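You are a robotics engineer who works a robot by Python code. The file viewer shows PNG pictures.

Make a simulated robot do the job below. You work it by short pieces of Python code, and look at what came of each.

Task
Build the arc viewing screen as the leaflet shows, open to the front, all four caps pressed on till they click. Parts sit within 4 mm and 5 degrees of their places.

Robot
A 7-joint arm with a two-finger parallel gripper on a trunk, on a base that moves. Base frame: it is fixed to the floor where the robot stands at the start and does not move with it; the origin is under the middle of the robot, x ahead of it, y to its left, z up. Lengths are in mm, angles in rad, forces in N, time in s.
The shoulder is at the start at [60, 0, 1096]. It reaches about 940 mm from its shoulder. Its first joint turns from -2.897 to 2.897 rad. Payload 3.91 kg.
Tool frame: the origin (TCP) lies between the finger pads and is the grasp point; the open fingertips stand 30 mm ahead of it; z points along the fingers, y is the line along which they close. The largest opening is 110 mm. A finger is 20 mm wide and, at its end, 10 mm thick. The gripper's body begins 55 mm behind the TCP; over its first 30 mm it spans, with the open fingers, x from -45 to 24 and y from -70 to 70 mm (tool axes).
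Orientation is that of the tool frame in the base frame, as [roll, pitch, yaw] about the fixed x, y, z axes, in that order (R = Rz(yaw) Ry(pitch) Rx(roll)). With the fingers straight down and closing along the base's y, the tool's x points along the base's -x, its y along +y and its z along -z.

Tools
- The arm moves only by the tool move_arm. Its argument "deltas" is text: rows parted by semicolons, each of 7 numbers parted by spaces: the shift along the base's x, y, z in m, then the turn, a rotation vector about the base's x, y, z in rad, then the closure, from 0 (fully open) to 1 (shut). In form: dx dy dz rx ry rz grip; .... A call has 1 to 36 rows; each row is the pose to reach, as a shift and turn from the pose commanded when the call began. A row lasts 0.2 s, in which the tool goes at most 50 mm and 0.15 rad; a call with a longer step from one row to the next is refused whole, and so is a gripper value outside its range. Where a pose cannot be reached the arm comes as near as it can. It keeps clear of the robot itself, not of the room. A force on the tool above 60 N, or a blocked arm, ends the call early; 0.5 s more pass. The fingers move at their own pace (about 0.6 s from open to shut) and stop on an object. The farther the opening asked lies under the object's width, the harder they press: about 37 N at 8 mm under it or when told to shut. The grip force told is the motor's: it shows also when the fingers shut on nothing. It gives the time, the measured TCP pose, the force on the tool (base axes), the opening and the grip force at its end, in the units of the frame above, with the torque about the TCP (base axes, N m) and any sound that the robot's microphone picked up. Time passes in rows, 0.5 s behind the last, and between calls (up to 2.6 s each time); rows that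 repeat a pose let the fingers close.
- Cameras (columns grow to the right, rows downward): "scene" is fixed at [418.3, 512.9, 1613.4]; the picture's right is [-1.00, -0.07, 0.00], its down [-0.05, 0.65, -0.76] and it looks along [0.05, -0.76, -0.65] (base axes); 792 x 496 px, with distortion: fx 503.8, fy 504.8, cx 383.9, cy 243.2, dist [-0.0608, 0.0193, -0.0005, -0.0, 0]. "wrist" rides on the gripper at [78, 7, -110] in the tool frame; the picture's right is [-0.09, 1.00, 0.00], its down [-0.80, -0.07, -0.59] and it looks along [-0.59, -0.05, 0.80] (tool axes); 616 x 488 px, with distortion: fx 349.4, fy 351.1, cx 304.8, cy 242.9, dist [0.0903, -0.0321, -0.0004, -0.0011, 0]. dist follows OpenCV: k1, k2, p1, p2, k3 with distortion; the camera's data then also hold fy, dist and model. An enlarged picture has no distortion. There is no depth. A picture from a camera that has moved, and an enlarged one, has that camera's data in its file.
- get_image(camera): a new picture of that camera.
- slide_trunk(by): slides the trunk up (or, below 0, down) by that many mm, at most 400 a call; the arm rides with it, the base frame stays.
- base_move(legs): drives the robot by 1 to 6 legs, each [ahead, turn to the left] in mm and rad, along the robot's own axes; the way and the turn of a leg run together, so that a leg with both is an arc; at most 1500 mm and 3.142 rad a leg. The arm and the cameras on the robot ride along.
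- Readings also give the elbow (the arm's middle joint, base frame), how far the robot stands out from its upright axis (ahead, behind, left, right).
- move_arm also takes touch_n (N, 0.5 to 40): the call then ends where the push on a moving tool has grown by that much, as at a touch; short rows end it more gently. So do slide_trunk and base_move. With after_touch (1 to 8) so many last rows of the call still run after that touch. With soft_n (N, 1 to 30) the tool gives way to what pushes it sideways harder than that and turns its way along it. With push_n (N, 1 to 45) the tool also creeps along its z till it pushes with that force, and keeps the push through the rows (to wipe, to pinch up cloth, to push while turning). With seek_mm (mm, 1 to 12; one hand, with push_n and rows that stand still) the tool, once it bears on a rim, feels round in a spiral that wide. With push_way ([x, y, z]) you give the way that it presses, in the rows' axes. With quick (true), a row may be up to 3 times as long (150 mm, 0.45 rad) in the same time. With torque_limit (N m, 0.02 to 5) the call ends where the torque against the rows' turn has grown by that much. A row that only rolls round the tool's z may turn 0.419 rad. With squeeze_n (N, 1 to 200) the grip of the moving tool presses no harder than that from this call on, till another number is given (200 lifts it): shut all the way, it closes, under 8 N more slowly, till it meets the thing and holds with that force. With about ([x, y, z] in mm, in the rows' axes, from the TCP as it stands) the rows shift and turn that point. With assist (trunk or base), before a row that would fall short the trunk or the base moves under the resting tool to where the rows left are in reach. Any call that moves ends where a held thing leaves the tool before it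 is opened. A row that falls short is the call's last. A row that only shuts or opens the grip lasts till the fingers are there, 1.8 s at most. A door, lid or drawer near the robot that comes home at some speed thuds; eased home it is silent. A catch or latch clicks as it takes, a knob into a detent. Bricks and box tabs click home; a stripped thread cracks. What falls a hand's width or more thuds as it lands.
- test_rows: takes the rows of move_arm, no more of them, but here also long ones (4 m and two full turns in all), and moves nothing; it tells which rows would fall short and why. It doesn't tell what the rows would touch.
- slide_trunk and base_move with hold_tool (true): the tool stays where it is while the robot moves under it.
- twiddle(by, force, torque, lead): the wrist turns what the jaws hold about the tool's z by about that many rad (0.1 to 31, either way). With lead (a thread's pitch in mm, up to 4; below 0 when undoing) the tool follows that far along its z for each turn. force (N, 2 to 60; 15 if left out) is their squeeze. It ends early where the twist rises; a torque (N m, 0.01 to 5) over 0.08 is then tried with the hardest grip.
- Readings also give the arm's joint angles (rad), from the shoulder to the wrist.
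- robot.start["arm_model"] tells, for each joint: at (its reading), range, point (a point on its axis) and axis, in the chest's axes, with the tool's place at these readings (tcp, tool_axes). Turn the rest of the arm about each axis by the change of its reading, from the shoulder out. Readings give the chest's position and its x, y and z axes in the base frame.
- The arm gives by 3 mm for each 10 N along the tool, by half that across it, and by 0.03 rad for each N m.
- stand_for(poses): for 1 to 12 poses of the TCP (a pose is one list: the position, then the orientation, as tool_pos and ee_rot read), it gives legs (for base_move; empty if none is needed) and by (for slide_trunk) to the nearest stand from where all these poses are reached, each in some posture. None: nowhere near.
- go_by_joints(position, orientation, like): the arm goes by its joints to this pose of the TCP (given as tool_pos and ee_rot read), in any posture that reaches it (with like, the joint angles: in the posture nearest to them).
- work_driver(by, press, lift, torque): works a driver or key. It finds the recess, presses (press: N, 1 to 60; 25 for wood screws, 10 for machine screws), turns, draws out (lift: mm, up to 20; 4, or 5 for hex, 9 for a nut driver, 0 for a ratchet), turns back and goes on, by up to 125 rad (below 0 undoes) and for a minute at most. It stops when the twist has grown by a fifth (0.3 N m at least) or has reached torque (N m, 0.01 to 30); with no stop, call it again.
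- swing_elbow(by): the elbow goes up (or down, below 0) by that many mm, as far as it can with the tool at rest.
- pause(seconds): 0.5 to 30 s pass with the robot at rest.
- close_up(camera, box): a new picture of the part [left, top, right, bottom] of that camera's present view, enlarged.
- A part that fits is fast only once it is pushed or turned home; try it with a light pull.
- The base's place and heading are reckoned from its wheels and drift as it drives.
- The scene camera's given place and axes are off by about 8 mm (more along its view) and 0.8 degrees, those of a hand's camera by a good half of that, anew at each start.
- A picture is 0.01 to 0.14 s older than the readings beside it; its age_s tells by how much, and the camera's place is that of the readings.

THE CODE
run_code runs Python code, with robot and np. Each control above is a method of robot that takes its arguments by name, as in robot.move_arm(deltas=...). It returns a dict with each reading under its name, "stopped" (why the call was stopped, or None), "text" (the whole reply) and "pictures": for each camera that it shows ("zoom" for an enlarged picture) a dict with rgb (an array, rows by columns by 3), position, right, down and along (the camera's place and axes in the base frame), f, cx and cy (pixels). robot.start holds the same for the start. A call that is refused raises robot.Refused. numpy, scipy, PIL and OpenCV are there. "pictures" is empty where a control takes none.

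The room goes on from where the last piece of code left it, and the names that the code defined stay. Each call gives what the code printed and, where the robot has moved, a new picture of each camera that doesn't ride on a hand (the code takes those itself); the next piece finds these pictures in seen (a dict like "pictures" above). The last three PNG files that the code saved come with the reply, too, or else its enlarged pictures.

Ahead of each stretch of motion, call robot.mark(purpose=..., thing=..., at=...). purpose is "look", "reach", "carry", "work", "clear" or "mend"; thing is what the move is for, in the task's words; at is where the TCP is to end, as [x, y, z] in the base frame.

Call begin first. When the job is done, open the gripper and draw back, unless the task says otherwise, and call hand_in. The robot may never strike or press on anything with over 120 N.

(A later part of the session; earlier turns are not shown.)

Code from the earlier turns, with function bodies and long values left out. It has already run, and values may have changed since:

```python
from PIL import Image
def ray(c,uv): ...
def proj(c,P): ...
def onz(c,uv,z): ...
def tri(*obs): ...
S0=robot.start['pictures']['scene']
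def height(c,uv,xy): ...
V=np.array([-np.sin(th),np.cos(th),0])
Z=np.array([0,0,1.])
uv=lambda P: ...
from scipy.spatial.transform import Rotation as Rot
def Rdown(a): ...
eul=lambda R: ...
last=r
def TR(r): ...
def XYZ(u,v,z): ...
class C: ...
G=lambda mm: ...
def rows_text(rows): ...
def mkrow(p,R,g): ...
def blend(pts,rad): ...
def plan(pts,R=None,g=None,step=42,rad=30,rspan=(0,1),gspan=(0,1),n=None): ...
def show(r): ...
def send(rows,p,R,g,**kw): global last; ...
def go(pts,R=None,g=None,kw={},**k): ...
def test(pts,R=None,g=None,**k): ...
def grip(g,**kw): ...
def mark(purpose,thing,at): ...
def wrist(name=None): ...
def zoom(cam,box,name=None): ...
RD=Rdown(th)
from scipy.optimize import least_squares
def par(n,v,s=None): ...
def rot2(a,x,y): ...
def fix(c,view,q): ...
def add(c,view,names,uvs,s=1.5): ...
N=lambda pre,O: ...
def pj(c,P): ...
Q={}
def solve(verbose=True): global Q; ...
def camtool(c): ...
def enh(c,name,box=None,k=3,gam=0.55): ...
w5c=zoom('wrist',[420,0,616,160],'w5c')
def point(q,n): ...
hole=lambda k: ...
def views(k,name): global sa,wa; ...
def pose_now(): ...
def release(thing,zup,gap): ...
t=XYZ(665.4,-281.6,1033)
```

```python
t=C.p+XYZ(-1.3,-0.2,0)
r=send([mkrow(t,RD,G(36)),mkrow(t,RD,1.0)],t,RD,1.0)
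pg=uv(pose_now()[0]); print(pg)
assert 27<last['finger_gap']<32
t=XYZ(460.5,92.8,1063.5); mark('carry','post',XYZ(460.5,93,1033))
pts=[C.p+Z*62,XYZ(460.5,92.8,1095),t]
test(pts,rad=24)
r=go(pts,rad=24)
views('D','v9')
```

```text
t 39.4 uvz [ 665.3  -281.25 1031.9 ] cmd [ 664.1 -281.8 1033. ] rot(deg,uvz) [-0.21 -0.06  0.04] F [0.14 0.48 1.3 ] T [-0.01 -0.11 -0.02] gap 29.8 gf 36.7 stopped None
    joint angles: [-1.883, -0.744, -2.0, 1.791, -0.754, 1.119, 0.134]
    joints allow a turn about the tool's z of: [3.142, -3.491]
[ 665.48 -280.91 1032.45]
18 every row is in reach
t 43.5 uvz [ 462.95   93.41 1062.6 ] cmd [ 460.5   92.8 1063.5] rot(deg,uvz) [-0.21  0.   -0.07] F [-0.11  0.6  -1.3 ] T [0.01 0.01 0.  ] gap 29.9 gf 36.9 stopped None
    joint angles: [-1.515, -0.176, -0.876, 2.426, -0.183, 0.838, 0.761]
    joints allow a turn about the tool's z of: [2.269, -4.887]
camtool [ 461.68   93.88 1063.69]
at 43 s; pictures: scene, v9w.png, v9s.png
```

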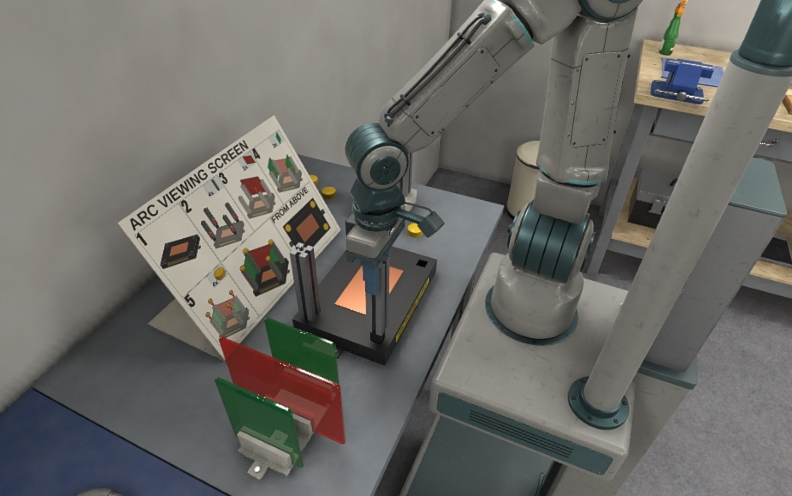

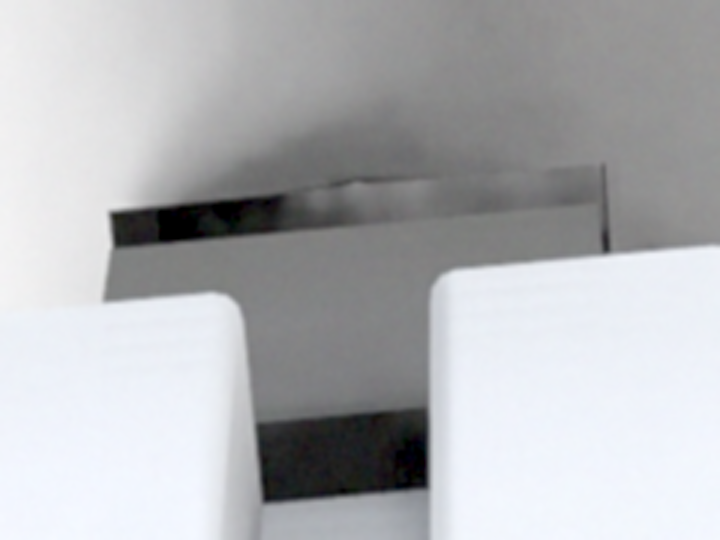

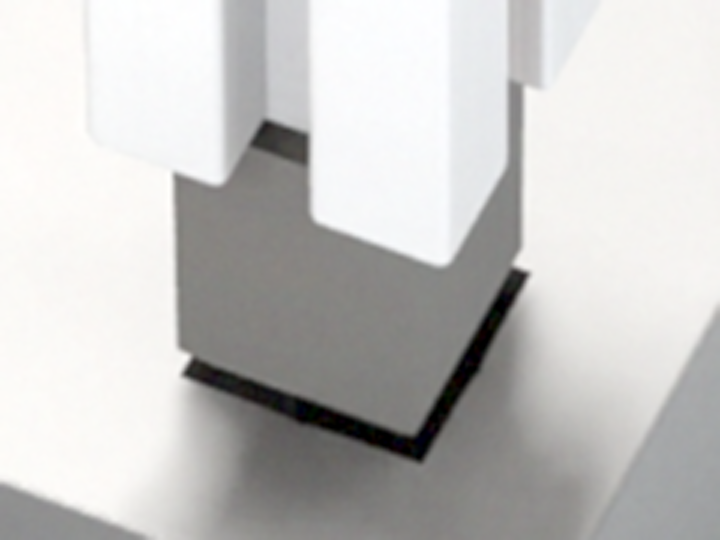

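```python
def offset(k,wh,wt,sh,st):
    Hc=point(Q,('hole',k,0,0)); cw=fix(wa,'x',Q); cs=fix(sa,'S',Q)
    def res(d):
        out=[]
        for c,hs,ts,O in((cw,wh,wt,[(-1,-1),(-1,1)]),(cs,sh,st,[(1,1),(-1,1),(-1,-1)])):
            for h,t_,o in zip(hs,ts,O):
                if h is None: continue
                a=pj(c,Hc+XYZ(o[0]*10.2,o[1]*10.2,0))[0]; b=pj(c,Hc+XYZ(o[0]*10+d[0],o[1]*10+d[1],d[2]))[0]
                out+=list((b-a)-(np.array(t_)-np.array(h))/3)
        return out
    s=least_squares(res,[0,0,3]); print('offset',s.x,'res',np.round(s.fun,1)); return s.x
d=offset('D',[(109,212),(605,163)],[(112,249),(600,202)],[(180,374),(422,462),(530,273)],[(179,346),(414,436),(522,251)])
```

```text
offset [ 0.61 -0.1   2.55] res [-0.3 -0.2  0.1 -0.6 -0.9  0.7 -0.  -0.6 -0.6 -0.6]
at 43 s; pictures: none, as the robot has not moved
```

```python
def insert(d,zend,touch=10,thing='post'):
    a=C.p+XYZ(-d[0],-d[1],-0.5); t=a.copy(); t[2]=zend
    zs=[a[2],a[2]-1.5,a[2]-4]+list(np.linspace(a[2]-4,zend,int(np.ceil((a[2]-4-zend)/5))+1)[1:])
    rows=[mkrow([a[0],a[1],z],C.R,C.g) for z in zs]
    r=send(rows,t,C.R,C.g,touch_n=touch)
    if r['stopped']: C.p=np.array([t[0],t[1],r['tool_pos'][2]-0.3*max(0,r['wrist_force'][2])])
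    return r
r=insert(d,1027)
views('D','v10')
```

```text
t 46.1 uvz [ 461.87   93.44 1033.  ] cmd [ 459.89   92.9  1027.  ] rot(deg,uvz) [-0.21 -0.06  0.04] F [ 0.31 -0.84 -1.7 ] T [ 0.02 -0.1   0.  ] gap 29.9 gf 36.7 stopped stopped in row 10: the force on the tool changed by as much as was asked; the commanded pose now lies on the row's line, as far along as the tool got
    joint angles: [-1.517, -0.079, -0.92, 2.471, -0.099, 0.719, 0.665]
    joints allow a turn about the tool's z of: [2.269, -4.887]
    stopped in row 10: the force on the tool changed by as much as was asked; the commanded pose now lies on the row's line, as far along as the tool got
camtool [ 462.1    95.11 1032.87]
at 46 s; pictures: scene, v10w.png, v10s.png
```

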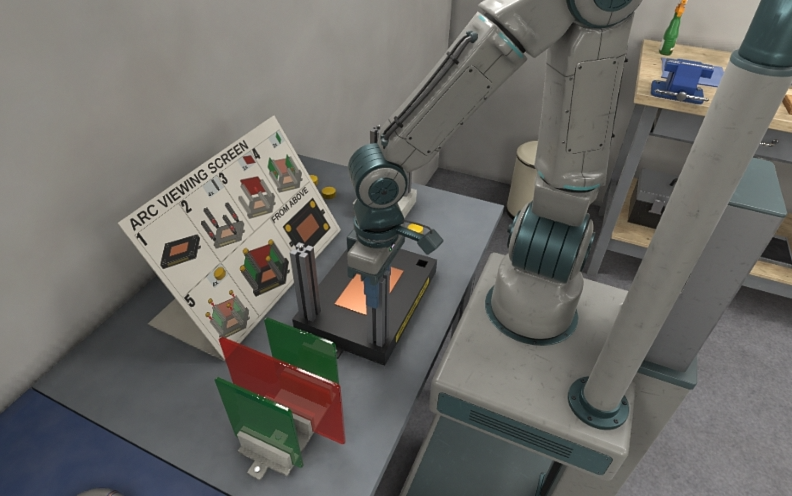

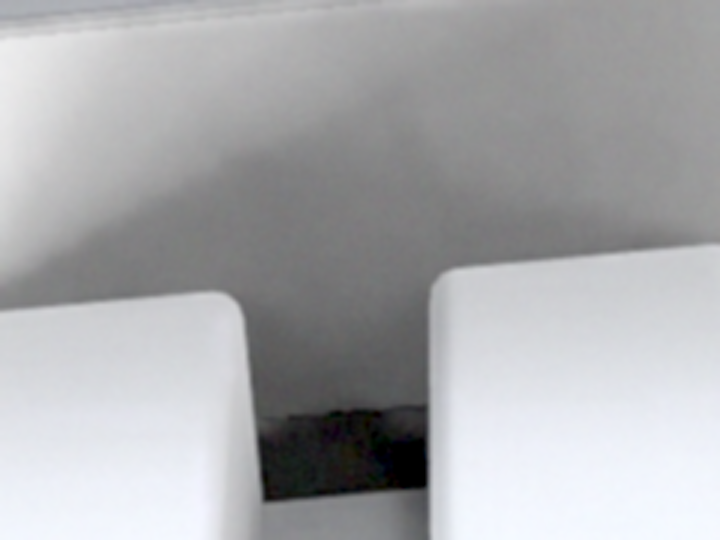

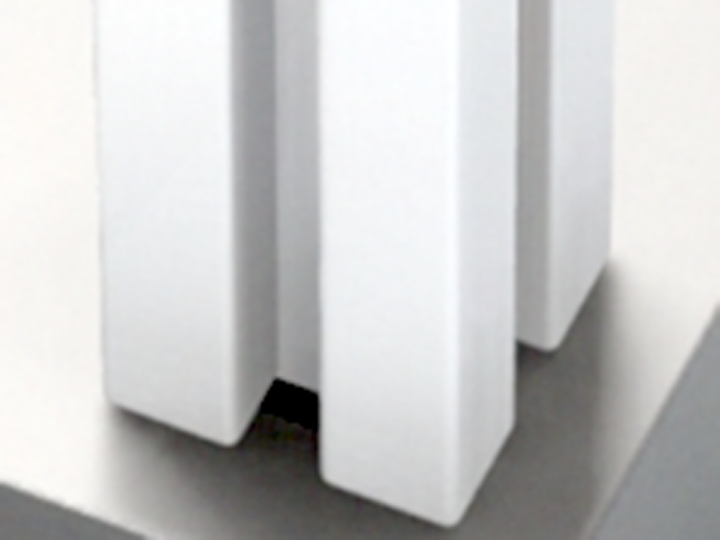

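```python
C.p=C.p+XYZ(1.4,0.6,0)
def letgo(thing,gap):
    mark('clear',thing,C.p); r=grip(G(gap)); assert r['finger_gap']>gap-3
letgo('post',44)
t=XYZ(597.2,-349.7,1033); mark('reach','post',t)
r=go([C.p+Z*80,t+Z*80,t],rad=24)
pn=uv(pose_now()[0]); print(pn); w11=wrist('w11')
```

```text
t 46.6 uvz [ 460.46   94.95 1033.2 ] cmd [ 461.29   93.5  1033.  ] rot(deg,uvz) [-0.21 -0.06  0.04] F [-0.15 -0.16 -0.1 ] T [-0.02  0.05 -0.02] gap 43.9 gf 0.1 stopped None
    mean force: [0.06, 0.17, -0.77]
    joint angles: [-1.517, -0.082, -0.916, 2.475, -0.103, 0.719, 0.668]
    joints allow a turn about the tool's z of: [2.269, -4.887]
t 51.1 uvz [ 596.76 -349.9  1032.5 ] cmd [ 597.2 -349.7 1033. ] rot(deg,uvz) [-0.21 -0.    0.04] F [ 0.27  0.42 -0.3 ] T [0.02 0.02 0.01] gap 43.9 gf 0.0 stopped None
    joint angles: [-1.587, -0.819, -1.836, 1.868, -0.871, 1.178, 0.052]
    joints allow a turn about the tool's z of: [3.316, -3.316]
[ 596.56 -349.74 1032.58]
at 51 s; pictures: scene, w11.png
```

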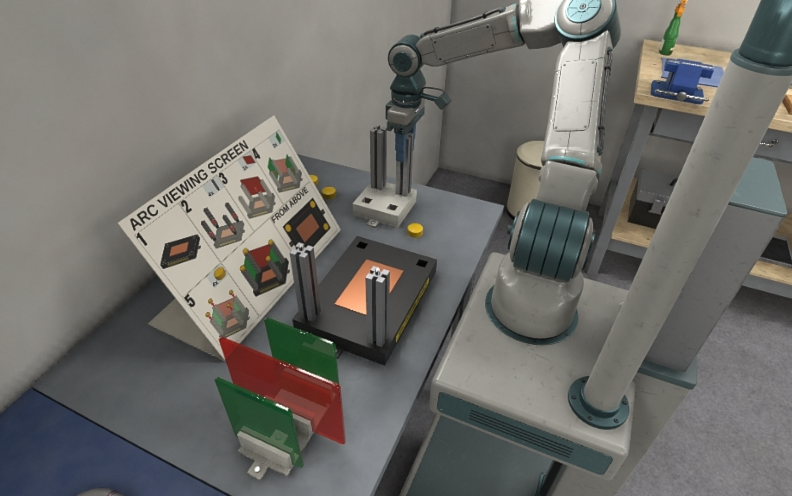

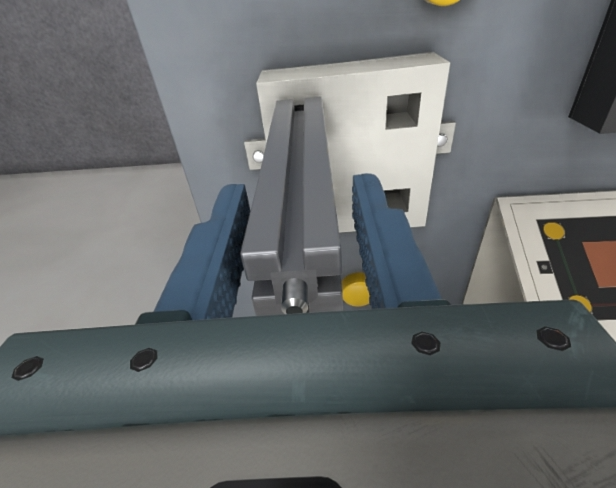

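```python
t=C.p+XYZ(0.3,-0.6,0)
r=send([mkrow(t,RD,G(36)),mkrow(t,RD,1.0)],t,RD,1.0)
pg=uv(pose_now()[0]); print(pg)
assert 27<last['finger_gap']<32
t=XYZ(461.0,-127.6,1063.5); mark('carry','post',XYZ(461,-127,1033))
pts=[C.p+Z*62,XYZ(461,-127.6,1095),t]
test(pts+[t-Z*33],rad=24)
r=go(pts,rad=24)
views('B','v12')
```

```text
t 52.1 uvz [ 596.43 -348.74 1034.3 ] cmd [ 597.5 -350.3 1033. ] rot(deg,uvz) [-0.21 -0.    0.04] F [-0.44  0.05 -0.8 ] T [-0.    0.01  0.  ] gap 29.6 gf 37.1 stopped None
    joint angles: [-1.588, -0.82, -1.836, 1.862, -0.869, 1.18, 0.049]
    joints allow a turn about the tool's z of: [3.316, -3.316]
[ 597.12 -349.2  1033.54]
13 every row is in reach
t 55.0 uvz [ 460.08 -128.57 1065.2 ] cmd [ 461.  -127.6 1063.5] rot(deg,uvz) [-0.21 -0.    0.04] F [-0.57  0.11 -1.8 ] T [ 0.01 -0.02  0.  ] gap 29.7 gf 37.1 stopped None
    joint angles: [-1.073, -0.557, -1.066, 2.503, -0.579, 1.014, 0.401]
    joints allow a turn about the tool's z of: [3.142, -4.014]
camtool [ 461.83 -127.27 1065.82]
at 55 s; pictures: scene, v12w.png, v12s.png
```

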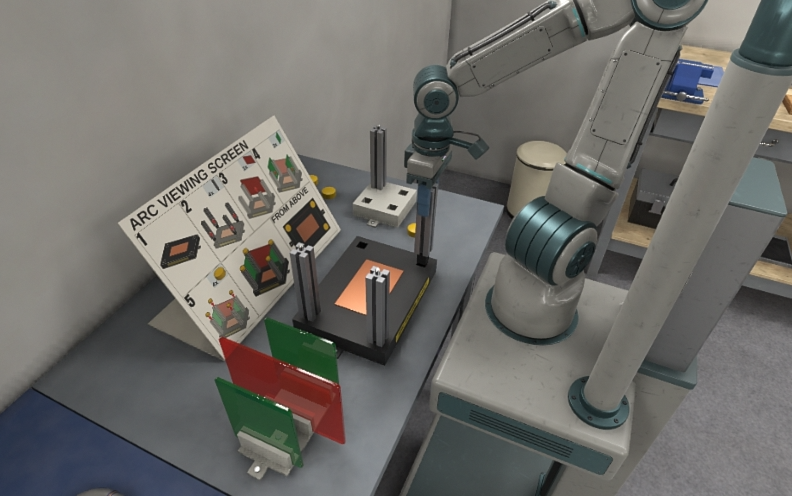

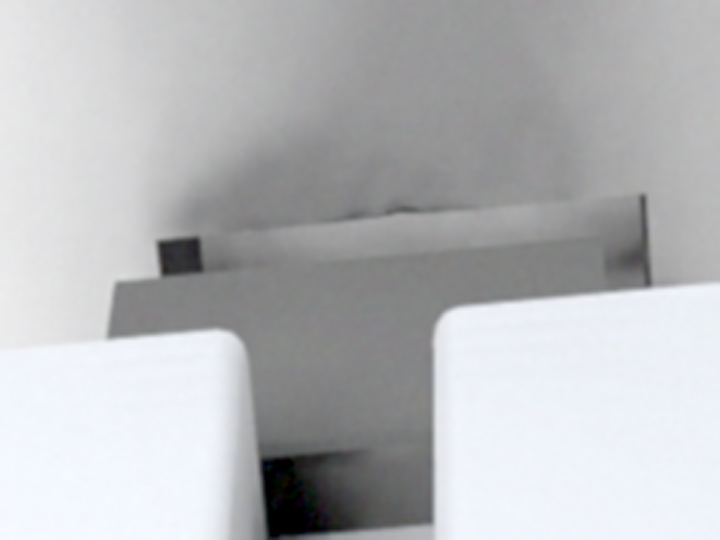

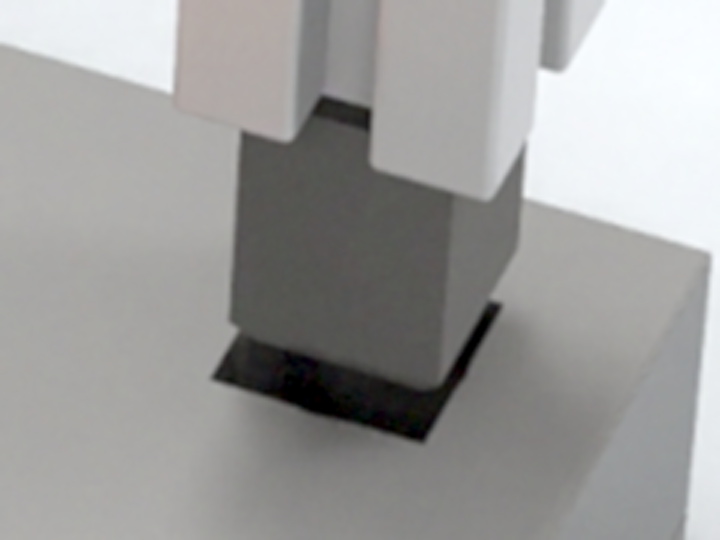

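```python
d=offset('B',[(157,241),(646,193)],[(115,283),(604,236)],[(211,378),(425,443),(502,304)],[(230,323),(440,389),(519,251)])
assert np.abs(d[:2]).max()<3
r=insert(d,1026)
views('B','v13')
```

```text
offset [-0.15 -1.7   5.38] res [ 0.1 -1.2 -0.6 -1.4 -1.6 -0.5 -1.5 -1.3 -2.6 -0.6]
t 57.6 uvz [ 460.04 -126.45 1034.  ] cmd [ 461.15 -125.9  1026.  ] rot(deg,uvz) [-0.21 -0.    0.04] F [ 0.06 -0.73 -1.1 ] T [-0.01  0.02 -0.02] gap 29.7 gf 36.9 stopped stopped in row 10: the force on the tool changed by as much as was asked; the commanded pose now lies on the row's line, as far along as the tool got
    joint angles: [-1.147, -0.494, -1.196, 2.555, -0.613, 0.881, 0.407]
    joints allow a turn about the tool's z of: [3.142, -4.014]
    stopped in row 10: the force on the tool changed by as much as was asked; the commanded pose now lies on the row's line, as far along as the tool got
camtool [ 460.13 -125.06 1033.88]
at 58 s; pictures: scene, v13w.png, v13s.png
```

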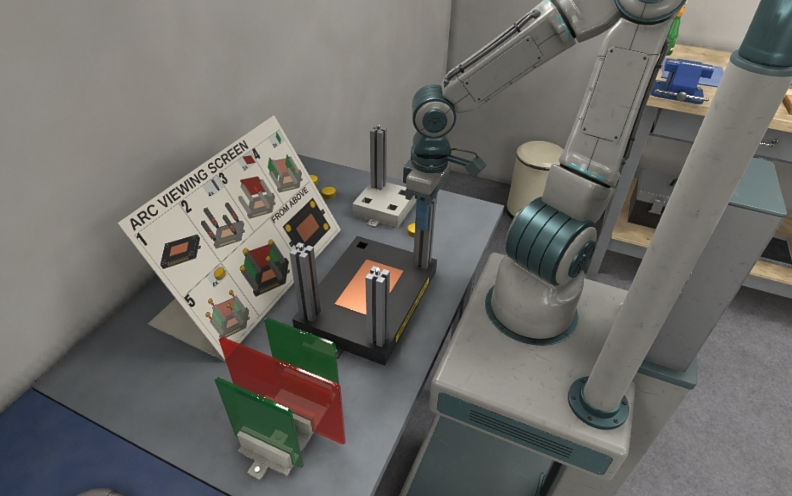

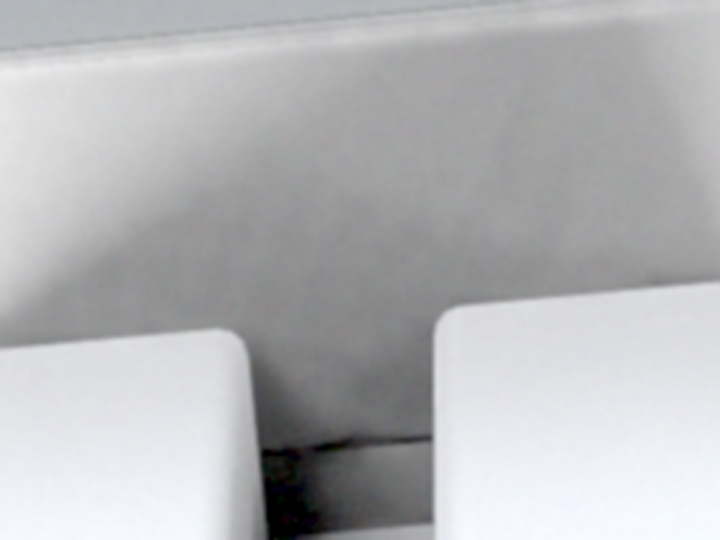

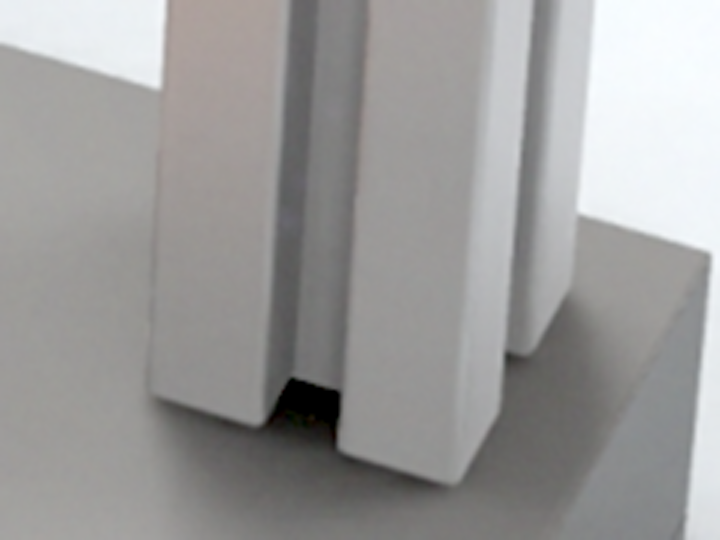

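```python
letgo('post',44)
t=XYZ(665.4,-350.2,1033); mark('reach','post',t)
r=go([C.p+Z*79,t+Z*80,t],rad=24)
pn=uv(pose_now()[0]); print(pn); w14=wrist('w14')
```

```text
t 58.2 uvz [ 460.04 -126.45 1034.  ] cmd [ 461.15 -125.9  1034.  ] rot(deg,uvz) [-0.21 -0.    0.04] F [-0.48  0.14 -0.3 ] T [0.02 0.01 0.03] gap 43.8 gf 0.0 stopped None
    mean force: [-0.05, -0.15, -0.74]
    joint angles: [-1.147, -0.494, -1.197, 2.555, -0.613, 0.88, 0.407]
    joints allow a turn about the tool's z of: [3.142, -4.014]
t 61.7 uvz [ 663.84 -351.1  1031.8 ] cmd [ 665.4 -350.2 1033. ] rot(deg,uvz) [-0.21 -0.    0.04] F [-0.23  0.34  0.4 ] T [-0.03 -0.01 -0.01] gap 43.8 gf 0.0 stopped None
    joint angles: [-1.805, -0.874, -1.939, 1.653, -0.862, 1.237, 0.047]
    joints allow a turn about the tool's z of: [3.316, -3.316]
[ 664.91 -350.74 1032.06]
at 62 s; pictures: scene, w14.png
```

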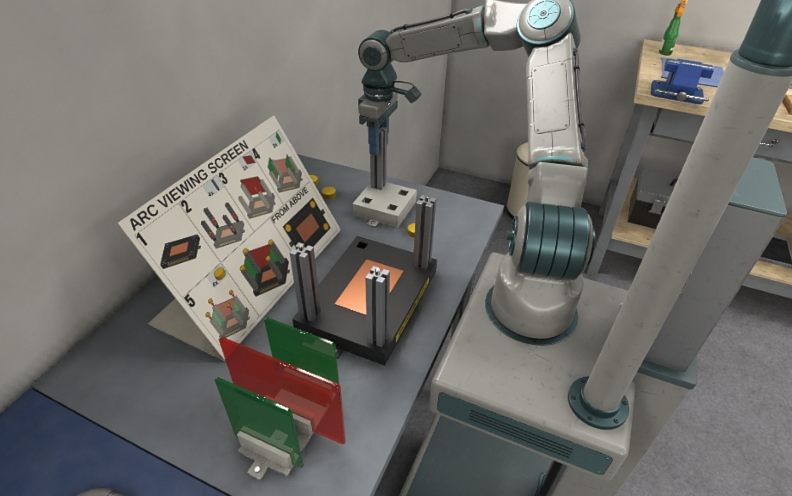

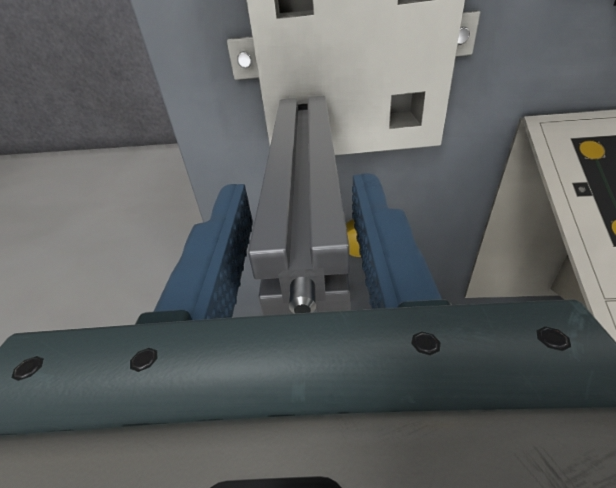

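```python
print('leaflet corner',uv(onz(fix(w14,'x',Q),(524,116),862)))
t=C.p+XYZ(0,1.0,0)
r=send([mkrow(t,RD,G(36)),mkrow(t,RD,1.0)],t,RD,1.0)
pg=uv(pose_now()[0]); print(pg)
assert 27<last['finger_gap']<32
t=XYZ(601.2,-126.3,1064); mark('carry','post',XYZ(601,-127,1033))
pts=[C.p+Z*62,XYZ(601.2,-126.3,1095),t]
r=go(pts,rad=24)
views('A','v15')
```

```text
leaflet corner [ 690.08 -185.81  862.  ]
t 62.7 uvz [ 664.23 -350.42 1032.9 ] cmd [ 665.4 -349.2 1033. ] rot(deg,uvz) [-0.09 -0.    0.04] F [-1.18  0.31  0.2 ] T [ 0.04 -0.    0.  ] gap 30.0 gf 37.0 stopped None
    joint angles: [-1.803, -0.874, -1.939, 1.656, -0.86, 1.236, 0.047]
    joints allow a turn about the tool's z of: [3.316, -3.316]
[ 664.19 -349.97 1032.87]
t 65.3 uvz [ 600.62 -124.56 1063.2 ] cmd [ 601.2 -126.3 1064. ] rot(deg,uvz) [-0.21 -0.    0.04] F [ 0.13 -0.06 -2.1 ] T [-0.01 -0.01 -0.01] gap 30.0 gf 36.7 stopped None
    joint angles: [-1.796, -0.543, -1.688, 2.133, -0.639, 1.04, 0.438]
    joints allow a turn about the tool's z of: [2.967, -4.014]
camtool [ 600.15 -127.17 1062.53]
at 65 s; pictures: scene, v15w.png, v15s.png
```

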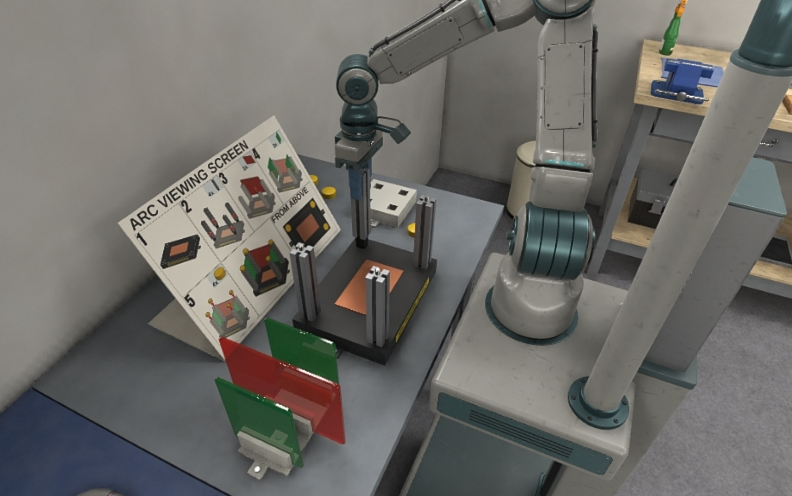

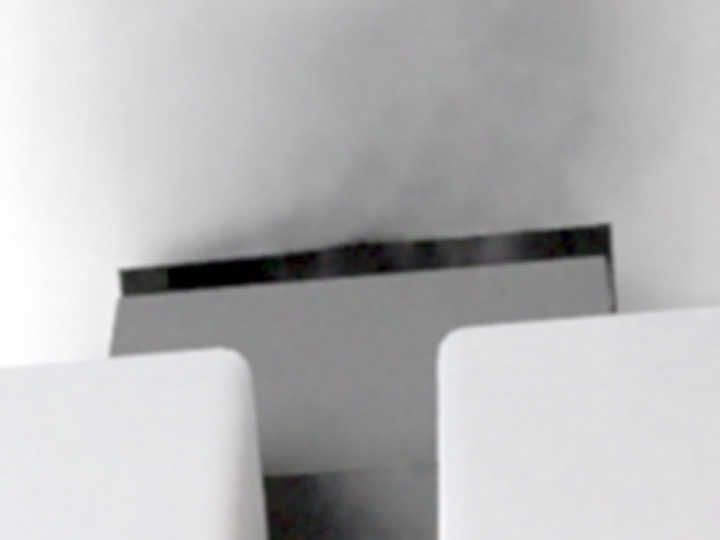

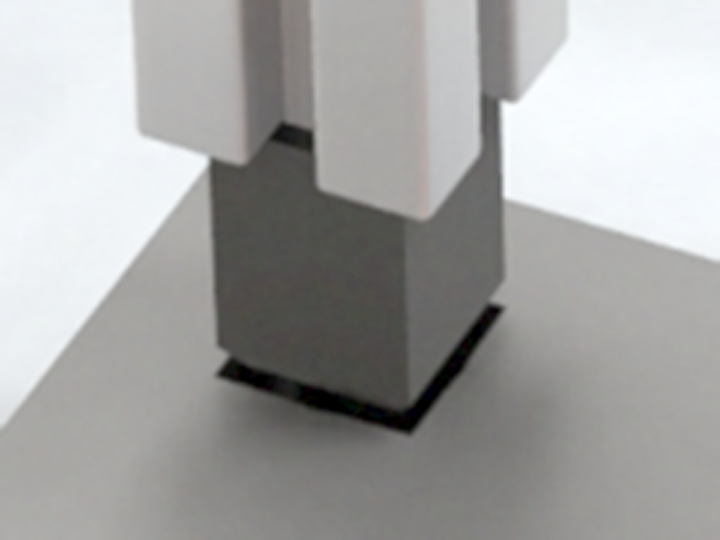

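```python
d=offset('A',[(119,270),(611,223)],[(120,298),(605,254)],[(215,376),(411,435),(505,306)],[(217,346),(409,407),(504,280)])
assert np.abs(d[:2]).max()<3
r=insert(d,1026)
views('A','v16')
sp1=zoom('scene',[205,305,355,440],'sp1')
sp2=zoom('scene',[225,385,365,485],'sp2')
```

```text
offset [ 0.1  -0.11  3.25] res [-0.4  0.2  0.2 -0.6 -0.2  0.6 -0.1 -0.5 -0.9 -0.3]
t 68.0 uvz [ 600.7  -125.92 1032.5 ] cmd [ 601.1  -126.19 1026.  ] rot(deg,uvz) [-0.21 -0.    0.04] F [-0.44  0.05  0.  ] T [-0.03 -0.    0.02] gap 30.0 gf 36.8 stopped stopped in row 10: the force on the tool changed by as much as was asked; the commanded pose now lies on the row's line, as far along as the tool got
    joint angles: [-1.864, -0.572, -1.775, 2.171, -0.7, 0.972, 0.485]
    joints allow a turn about the tool's z of: [2.967, -4.014]
    stopped in row 10: the force on the tool changed by as much as was asked; the commanded pose now lies on the row's line, as far along as the tool got
camtool [ 601.47 -125.81 1033.13]
at 68 s; pictures: scene, v16s.png, sp1.png, sp2.png
```

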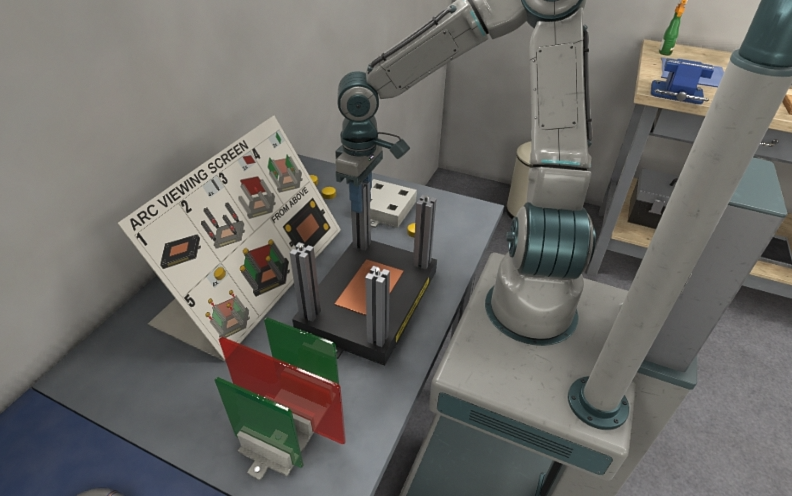

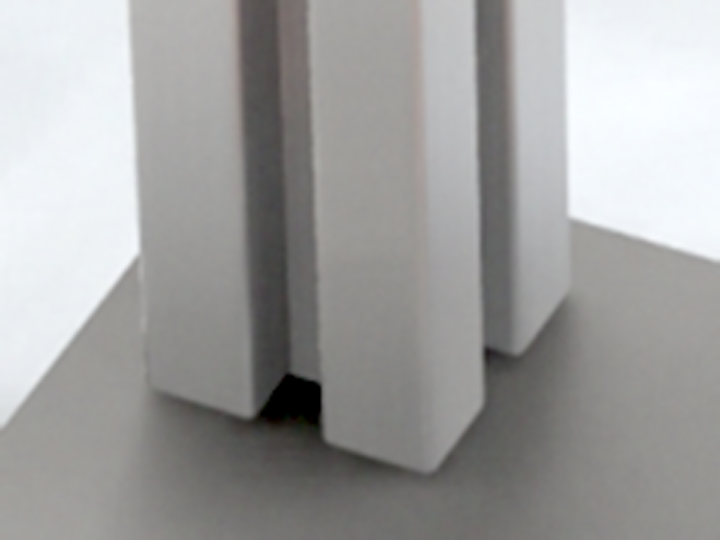

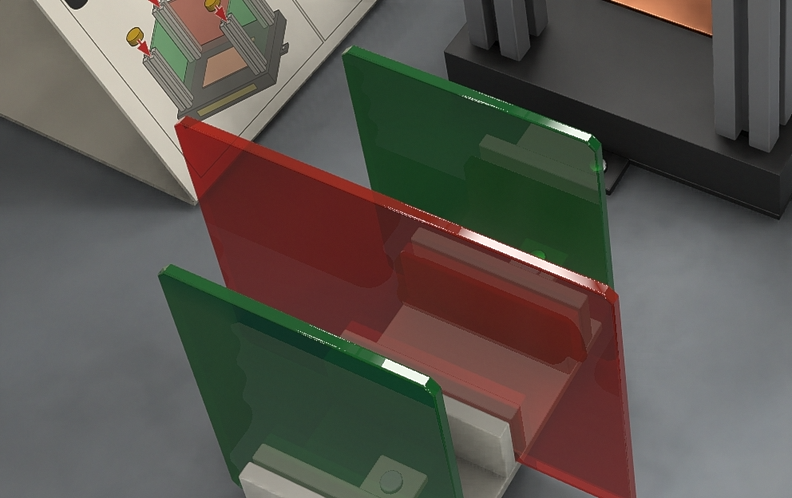

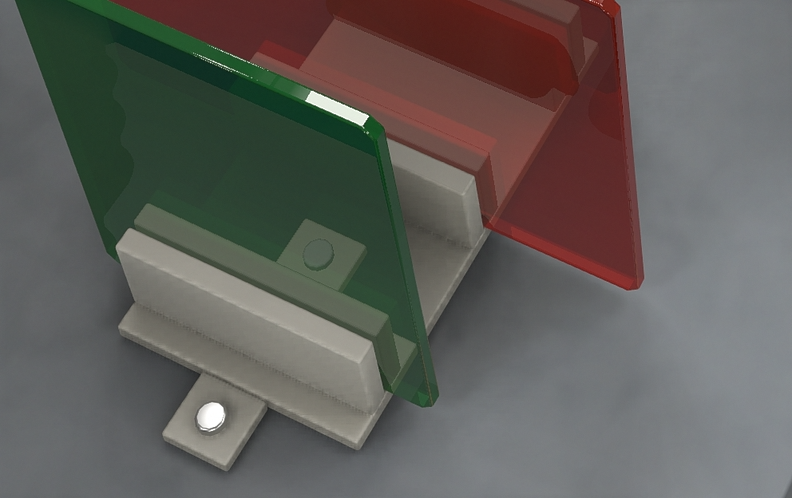

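```python
fs=lambda c: fix(c,'S',Q)
P,e=tri((fs(sp1),(348,49)),(fix(w5c,'5',Q),(509,371))); print(uv(P),e); zp_=P[2]+1.5
for n,a,b in [('g1',(351,47),(590,137)),('red',(184,118),(609,288)),('g2',(167,266),(429,380))]:
    A_,B_=uv(onz(fs(sp1),a,zp_)),uv(onz(fs(sp1),b,zp_)); print(n,A_,B_,(A_+B_)/2,np.linalg.norm(A_-B_))
print(uv(onz(fs(sp2),(637,291),868)),uv(onz(fs(sp2),(430,408),868)))
# leaflet top
o_,d_=ray(fs(S0),(118,221)); 
Pl=onz(fs(S0),(224,361),862); print('leaflet left',uv(Pl)); t_=(Pl@V-o_@V)/(d_@V); print('leaflet top',uv(o_+t_*d_))
```

```text
[ 589.23  223.31 1023.32] [0.1, 0.1]
g1 [ 587.61  222.89 1024.82] [ 472.79  222.77 1024.82] [ 530.2   222.83 1024.82] 114.82318970191808
red [ 627.11  283.03 1024.82] [ 431.99  282.   1024.82] [ 529.55  282.51 1024.82] 195.12548970465693
g2 [ 587.58  342.79 1024.82] [ 471.98  342.4  1024.82] [ 529.78  342.59 1024.82] 115.60668713125177
[429.64 284.31 868.  ] [469.9  344.53 868.  ]
leaflet left [703.13 231.55 862.  ]
leaflet top [ 840.6   231.55 1135.86]
at 68 s; pictures: none, as the robot has not moved
```

```python
t=XYZ(530,282.5,1095)
pts=[C.p+Z*80,XYZ(530,282.5,1112),t]
test(pts+[XYZ(530,282.5,1010)],g=G(26),rad=24)
letgo('post',44)
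mark('reach','red pane',XYZ(530,282.5,1010))
r=go(pts,g=G(30),gspan=(0.3,0.9),rad=24)
print(uv(pose_now()[0])); w17=wrist('w17')
```

```text
20 would fall short: row 15, 16, 17, 18, 19, 20 (row 15: joint 1 at its end (1 is at the shoulder); short by 33.0 mm and 0.0 rad; another posture of the arm reaches the last pose; with assist the robot looks for a place from which the rows are in reach)
t 68.7 uvz [ 600.7  -125.92 1032.4 ] cmd [ 601.1  -126.19 1032.5 ] rot(deg,uvz) [-0.21 -0.    0.04] F [ 0.02  0.22 -0.4 ] T [ 0.01  0.03 -0.02] gap 44.1 gf 0.0 stopped None
    mean force: [-0.42, -0.23, 0.18]
    joint angles: [-1.864, -0.572, -1.775, 2.171, -0.7, 0.97, 0.485]
    joints allow a turn about the tool's z of: [2.967, -4.014]
t 72.3 uvz [ 533.79  253.54 1113.4 ] cmd [ 530.   282.5 1095. ] rot(deg,uvz) [ 0.32 -0.17 -0.36] F [0.79 0.18 0.2 ] T [-0.02  0.    0.02] gap 31.0 gf 0.0 stopped None
    joint angles: [-2.859, -0.689, -1.62, 1.899, -0.726, 1.283, 1.463]
    out of reach, approached as far as the arm can: row 15 (row 15: joint 1 at its end (1 is at the shoulder); short by 22.0 mm and 0.0 rad)
    joints allow a turn about the tool's z of: [1.571, -4.538]
[ 534.31  253.68 1114.05]
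at 72 s; pictures: scene, w17.png
```

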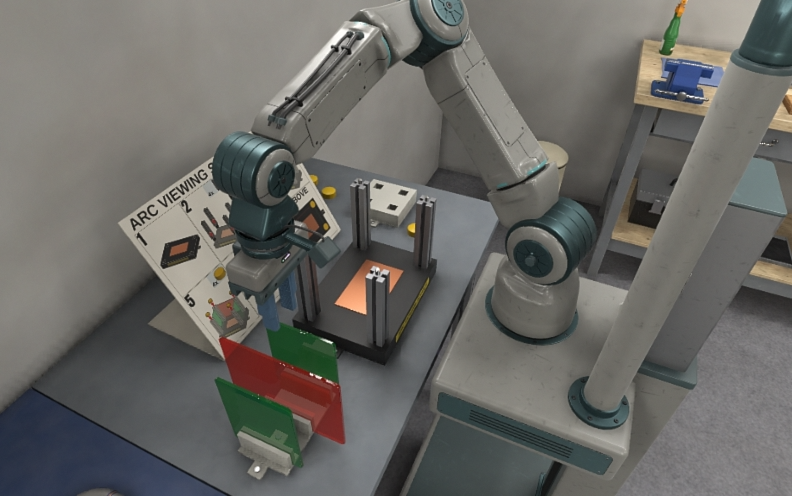

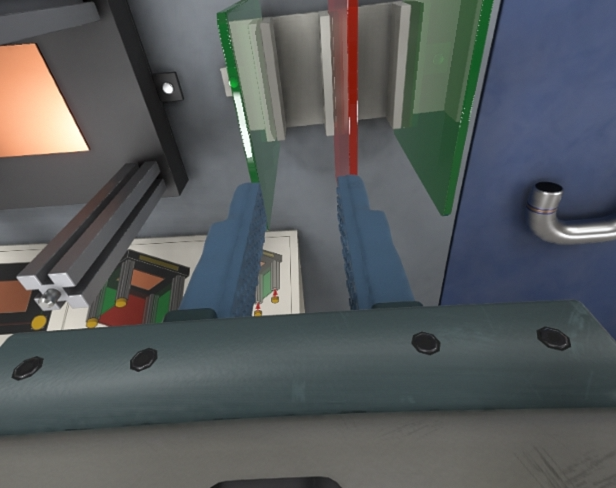

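```python
AM=robot.start['arm_model']
def fk(q,r=None,all_=False):
    r=r or last
    T=np.eye(4); pts=[]
    for i in range(7):
        a=np.array(AM['axis'][i]);a=a/np.linalg.norm(a);p=np.array(AM['point'][i]); pts.append((T@np.r_[p,1])[:3])
        Rm=Rot.from_rotvec(a*(q[i]-AM['at'][i])).as_matrix(); M=np.eye(4);M[:3,:3]=Rm;M[:3,3]=p-Rm@p;T=T@M
    Cx=np.array(r['chest axes']).T; cp=np.array(r['chest position'])
    p=cp+Cx@(T@np.r_[AM['tcp'],1])[:3]; R=Rot.from_matrix(Cx@T[:3,:3]@np.array(AM['tool_axes']).T)
    return (p,R,[cp+Cx@x for x in pts]) if all_ else (p,R)
rng=np.array(AM['range'])
def ik(p,R,q0,w=0.3):
    f=lambda q: np.r_[fk(q)[0]-p,300*(fk(q)[1]*R.inv()).as_rotvec(),w*(q-q0)]
    s=least_squares(f,np.clip(q0,rng[:,0]+.01,rng[:,1]-.01),bounds=(rng[:,0],rng[:,1])); return s.x,np.linalg.norm(s.fun[:6])
q0=np.array(last['joint angles']); print(uv(fk(q0)[0]),last['chest position'],last['trunk travel left (down, up)'])
for tz in (1110,1130):
  for like in ([-0.83,0.15,0,1.6,0,1.2,0.8],[-0.3,0.2,0.5,1.7,0.1,1.2,0.8],[-1.4,0.2,-0.5,1.7,0.1,1.2,0.8]):
    q1,e=ik(XYZ(530,282.5,tz),RD,np.array(like)); print(q1,e)
    print([tuple(np.round(uv(fk(q0+(q1-q0)*s)[0])).astype(int).tolist())+(round(float(np.degrees((fk(q0+(q1-q0)*s)[1]*RD.inv()).magnitude()))),) for s in np.linspace(0,1,9)])
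w17a=zoom('wrist',[200,0,440,190],'w17a');w17b=zoom('wrist',[0,220,140,330],'w17b');w17c=zoom('wrist',[0,20,230,205],'w17c')
```

```text
[ 534.95  253.68 1114.48] [137.6, -106.1, 1097.8] [-542.0, 68.0]
[-0.84  0.25  0.    1.84 -0.    1.05  0.83] 0.00013974160112077894
[(535, 254, 1114, 1), (538, 233, 1183, 8), (529, 221, 1233, 14), (514, 221, 1262, 18), (502, 233, 1266, 19), (498, 251, 1247, 17), (504, 268, 1211, 14), (516, 279, 1162, 8), (530, 283, 1110, 0)]
[-0.44  0.27  0.48  1.84 -0.14  1.06  0.97] 0.00019714850387832046
[(535, 254, 1114, 1), (540, 230, 1197, 11), (527, 216, 1256, 18), (508, 219, 1284, 23), (495, 236, 1282, 24), (494, 257, 1253, 22), (503, 274, 1206, 17), (517, 282, 1154, 10), (530, 282, 1110, 0)]
[-1.29  0.28 -0.53  1.84  0.16  1.06  0.69] 0.00012831068008108254
[(535, 254, 1114, 1), (536, 236, 1169, 6), (528, 226, 1209, 10), (516, 226, 1234, 12), (506, 234, 1240, 13), (501, 249, 1229, 12), (505, 264, 1202, 9), (515, 277, 1161, 5), (530, 283, 1110, 0)]
[-0.84  0.23  0.    1.81 -0.    1.1   0.83] 0.00010842799914443446
[(535, 254, 1114, 1), (539, 232, 1184, 8), (530, 219, 1236, 14), (515, 218, 1266, 17), (503, 229, 1273, 18), (498, 246, 1258, 17), (503, 264, 1225, 13), (515, 277, 1179, 8), (530, 283, 1130, 0)]
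[-0.43  0.25  0.49  1.81 -0.13  1.11  0.96] 0.00017168613417075935
[(535, 254, 1114, 1), (541, 229, 1198, 11), (528, 214, 1258, 18), (508, 215, 1290, 22), (494, 232, 1290, 24), (492, 254, 1264, 22), (501, 272, 1221, 17), (515, 281, 1171, 10), (530, 282, 1130, 0)]
[-1.3   0.26 -0.54  1.81  0.15  1.11  0.7 ] 9.795764421535655e-05
[(535, 254, 1114, 1), (537, 236, 1169, 6), (530, 224, 1211, 9), (518, 223, 1238, 12), (508, 230, 1247, 12), (503, 244, 1239, 12), (505, 260, 1215, 9), (515, 274, 1178, 5), (530, 283, 1130, 0)]
at 72 s; pictures: w17a.png, w17b.png, w17c.png
```

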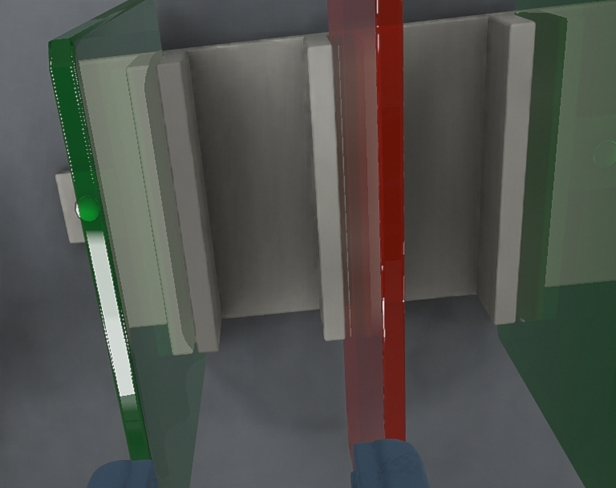

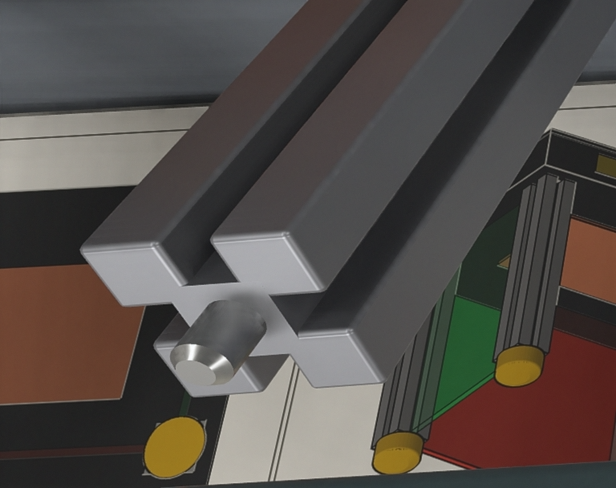

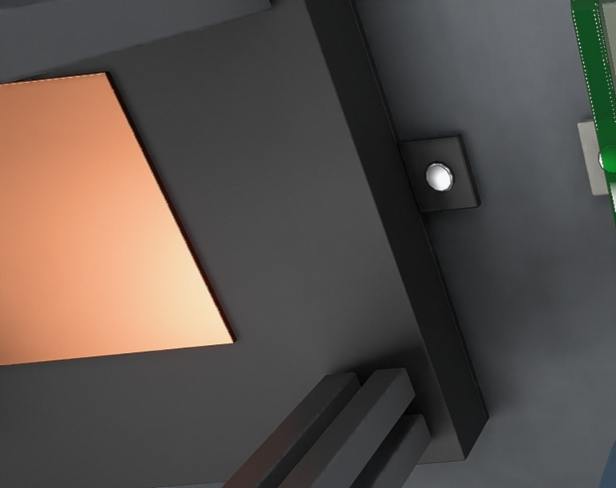

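```python
t=XYZ(530,282.5,1110); mark('mend','red pane',t)
r=robot.go_by_joints(position=t.tolist(),orientation=eul(RD),like=[-0.9,0.25,-0.07,1.84,0,1.05,0.82]); last=r; C.p=t; C.R=RD; show(r)
print(uv(pose_now()[0])); w18=wrist('w18')
```

```text
t 76.7 uvz [ 529.61  283.02 1110.6 ] cmd [ 530.   282.5 1110. ] rot(deg,uvz) [ 0.03 -0.23 -0.02] F [-0.08 -0.35  0.5 ] T [0.01 0.01 0.  ] gap 31.0 gf 0.1 stopped None
    joint angles: [-0.918, 0.248, -0.087, 1.841, 0.021, 1.051, 0.813]
[ 529.74  282.75 1110.74]
at 77 s; pictures: scene, w18.png
```

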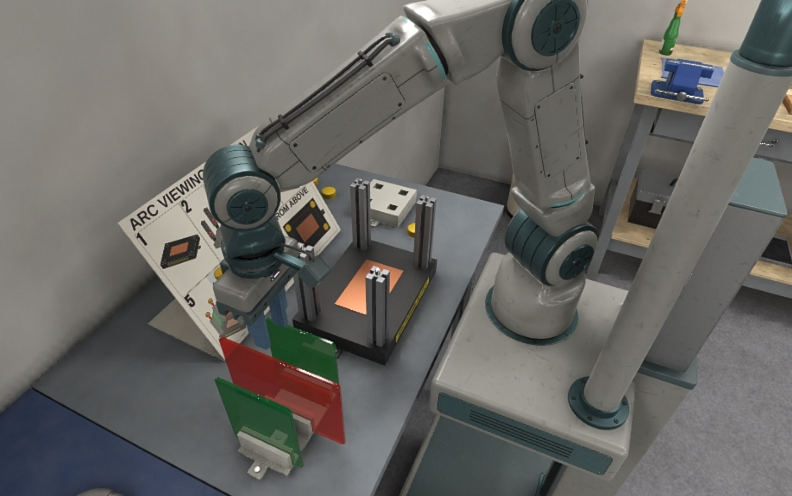

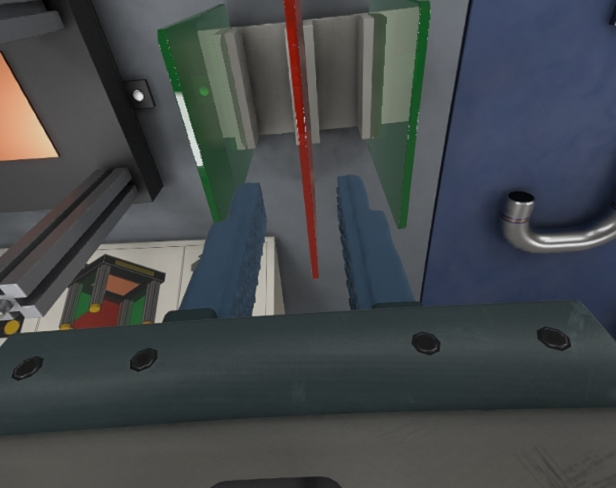

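```python
w18a=zoom('wrist',[270,175,430,295],'w18a'); w18b=zoom('wrist',[145,0,325,135],'w18b'); w18c=zoom('wrist',[275,0,445,130],'w18c')
w18d=zoom('wrist',[100,150,260,250])
```

```text
at 77 s; pictures: w18a.png, w18b.png, w18c.png
```

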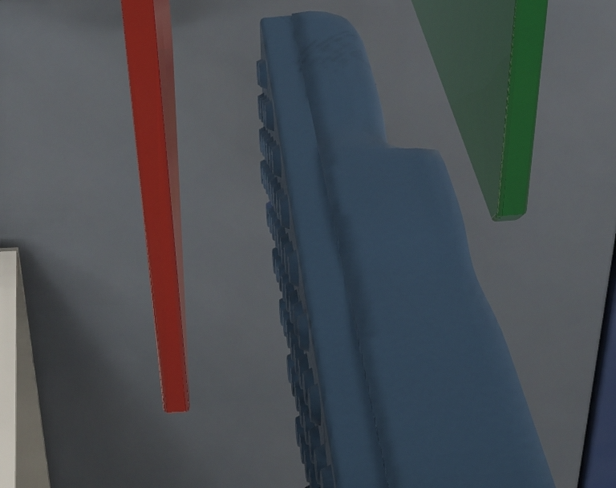

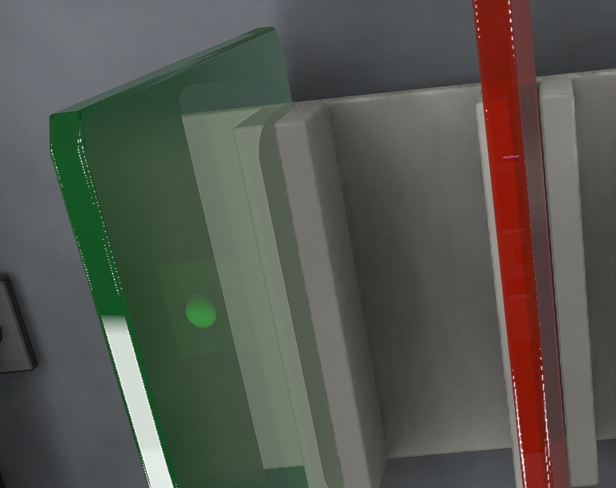

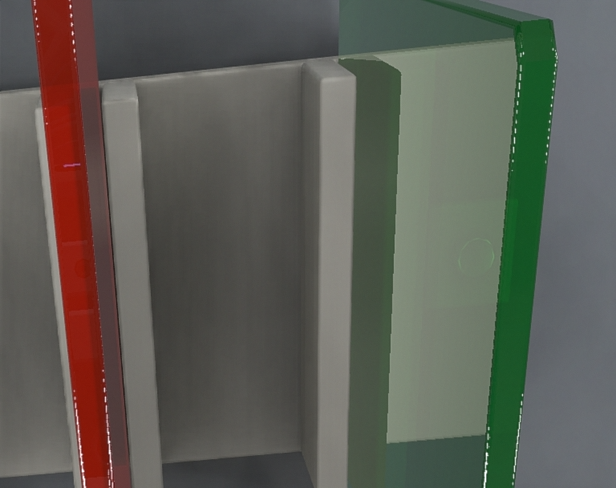

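```python
Image.fromarray(w18d['rgb']).save('w18d.png')
st1=zoom('scene',[340,160,445,220],'st1'); st2=zoom('scene',[290,230,400,295],'st2')
```

```text
at 77 s; pictures: w18d.png, st1.png, st2.png
```

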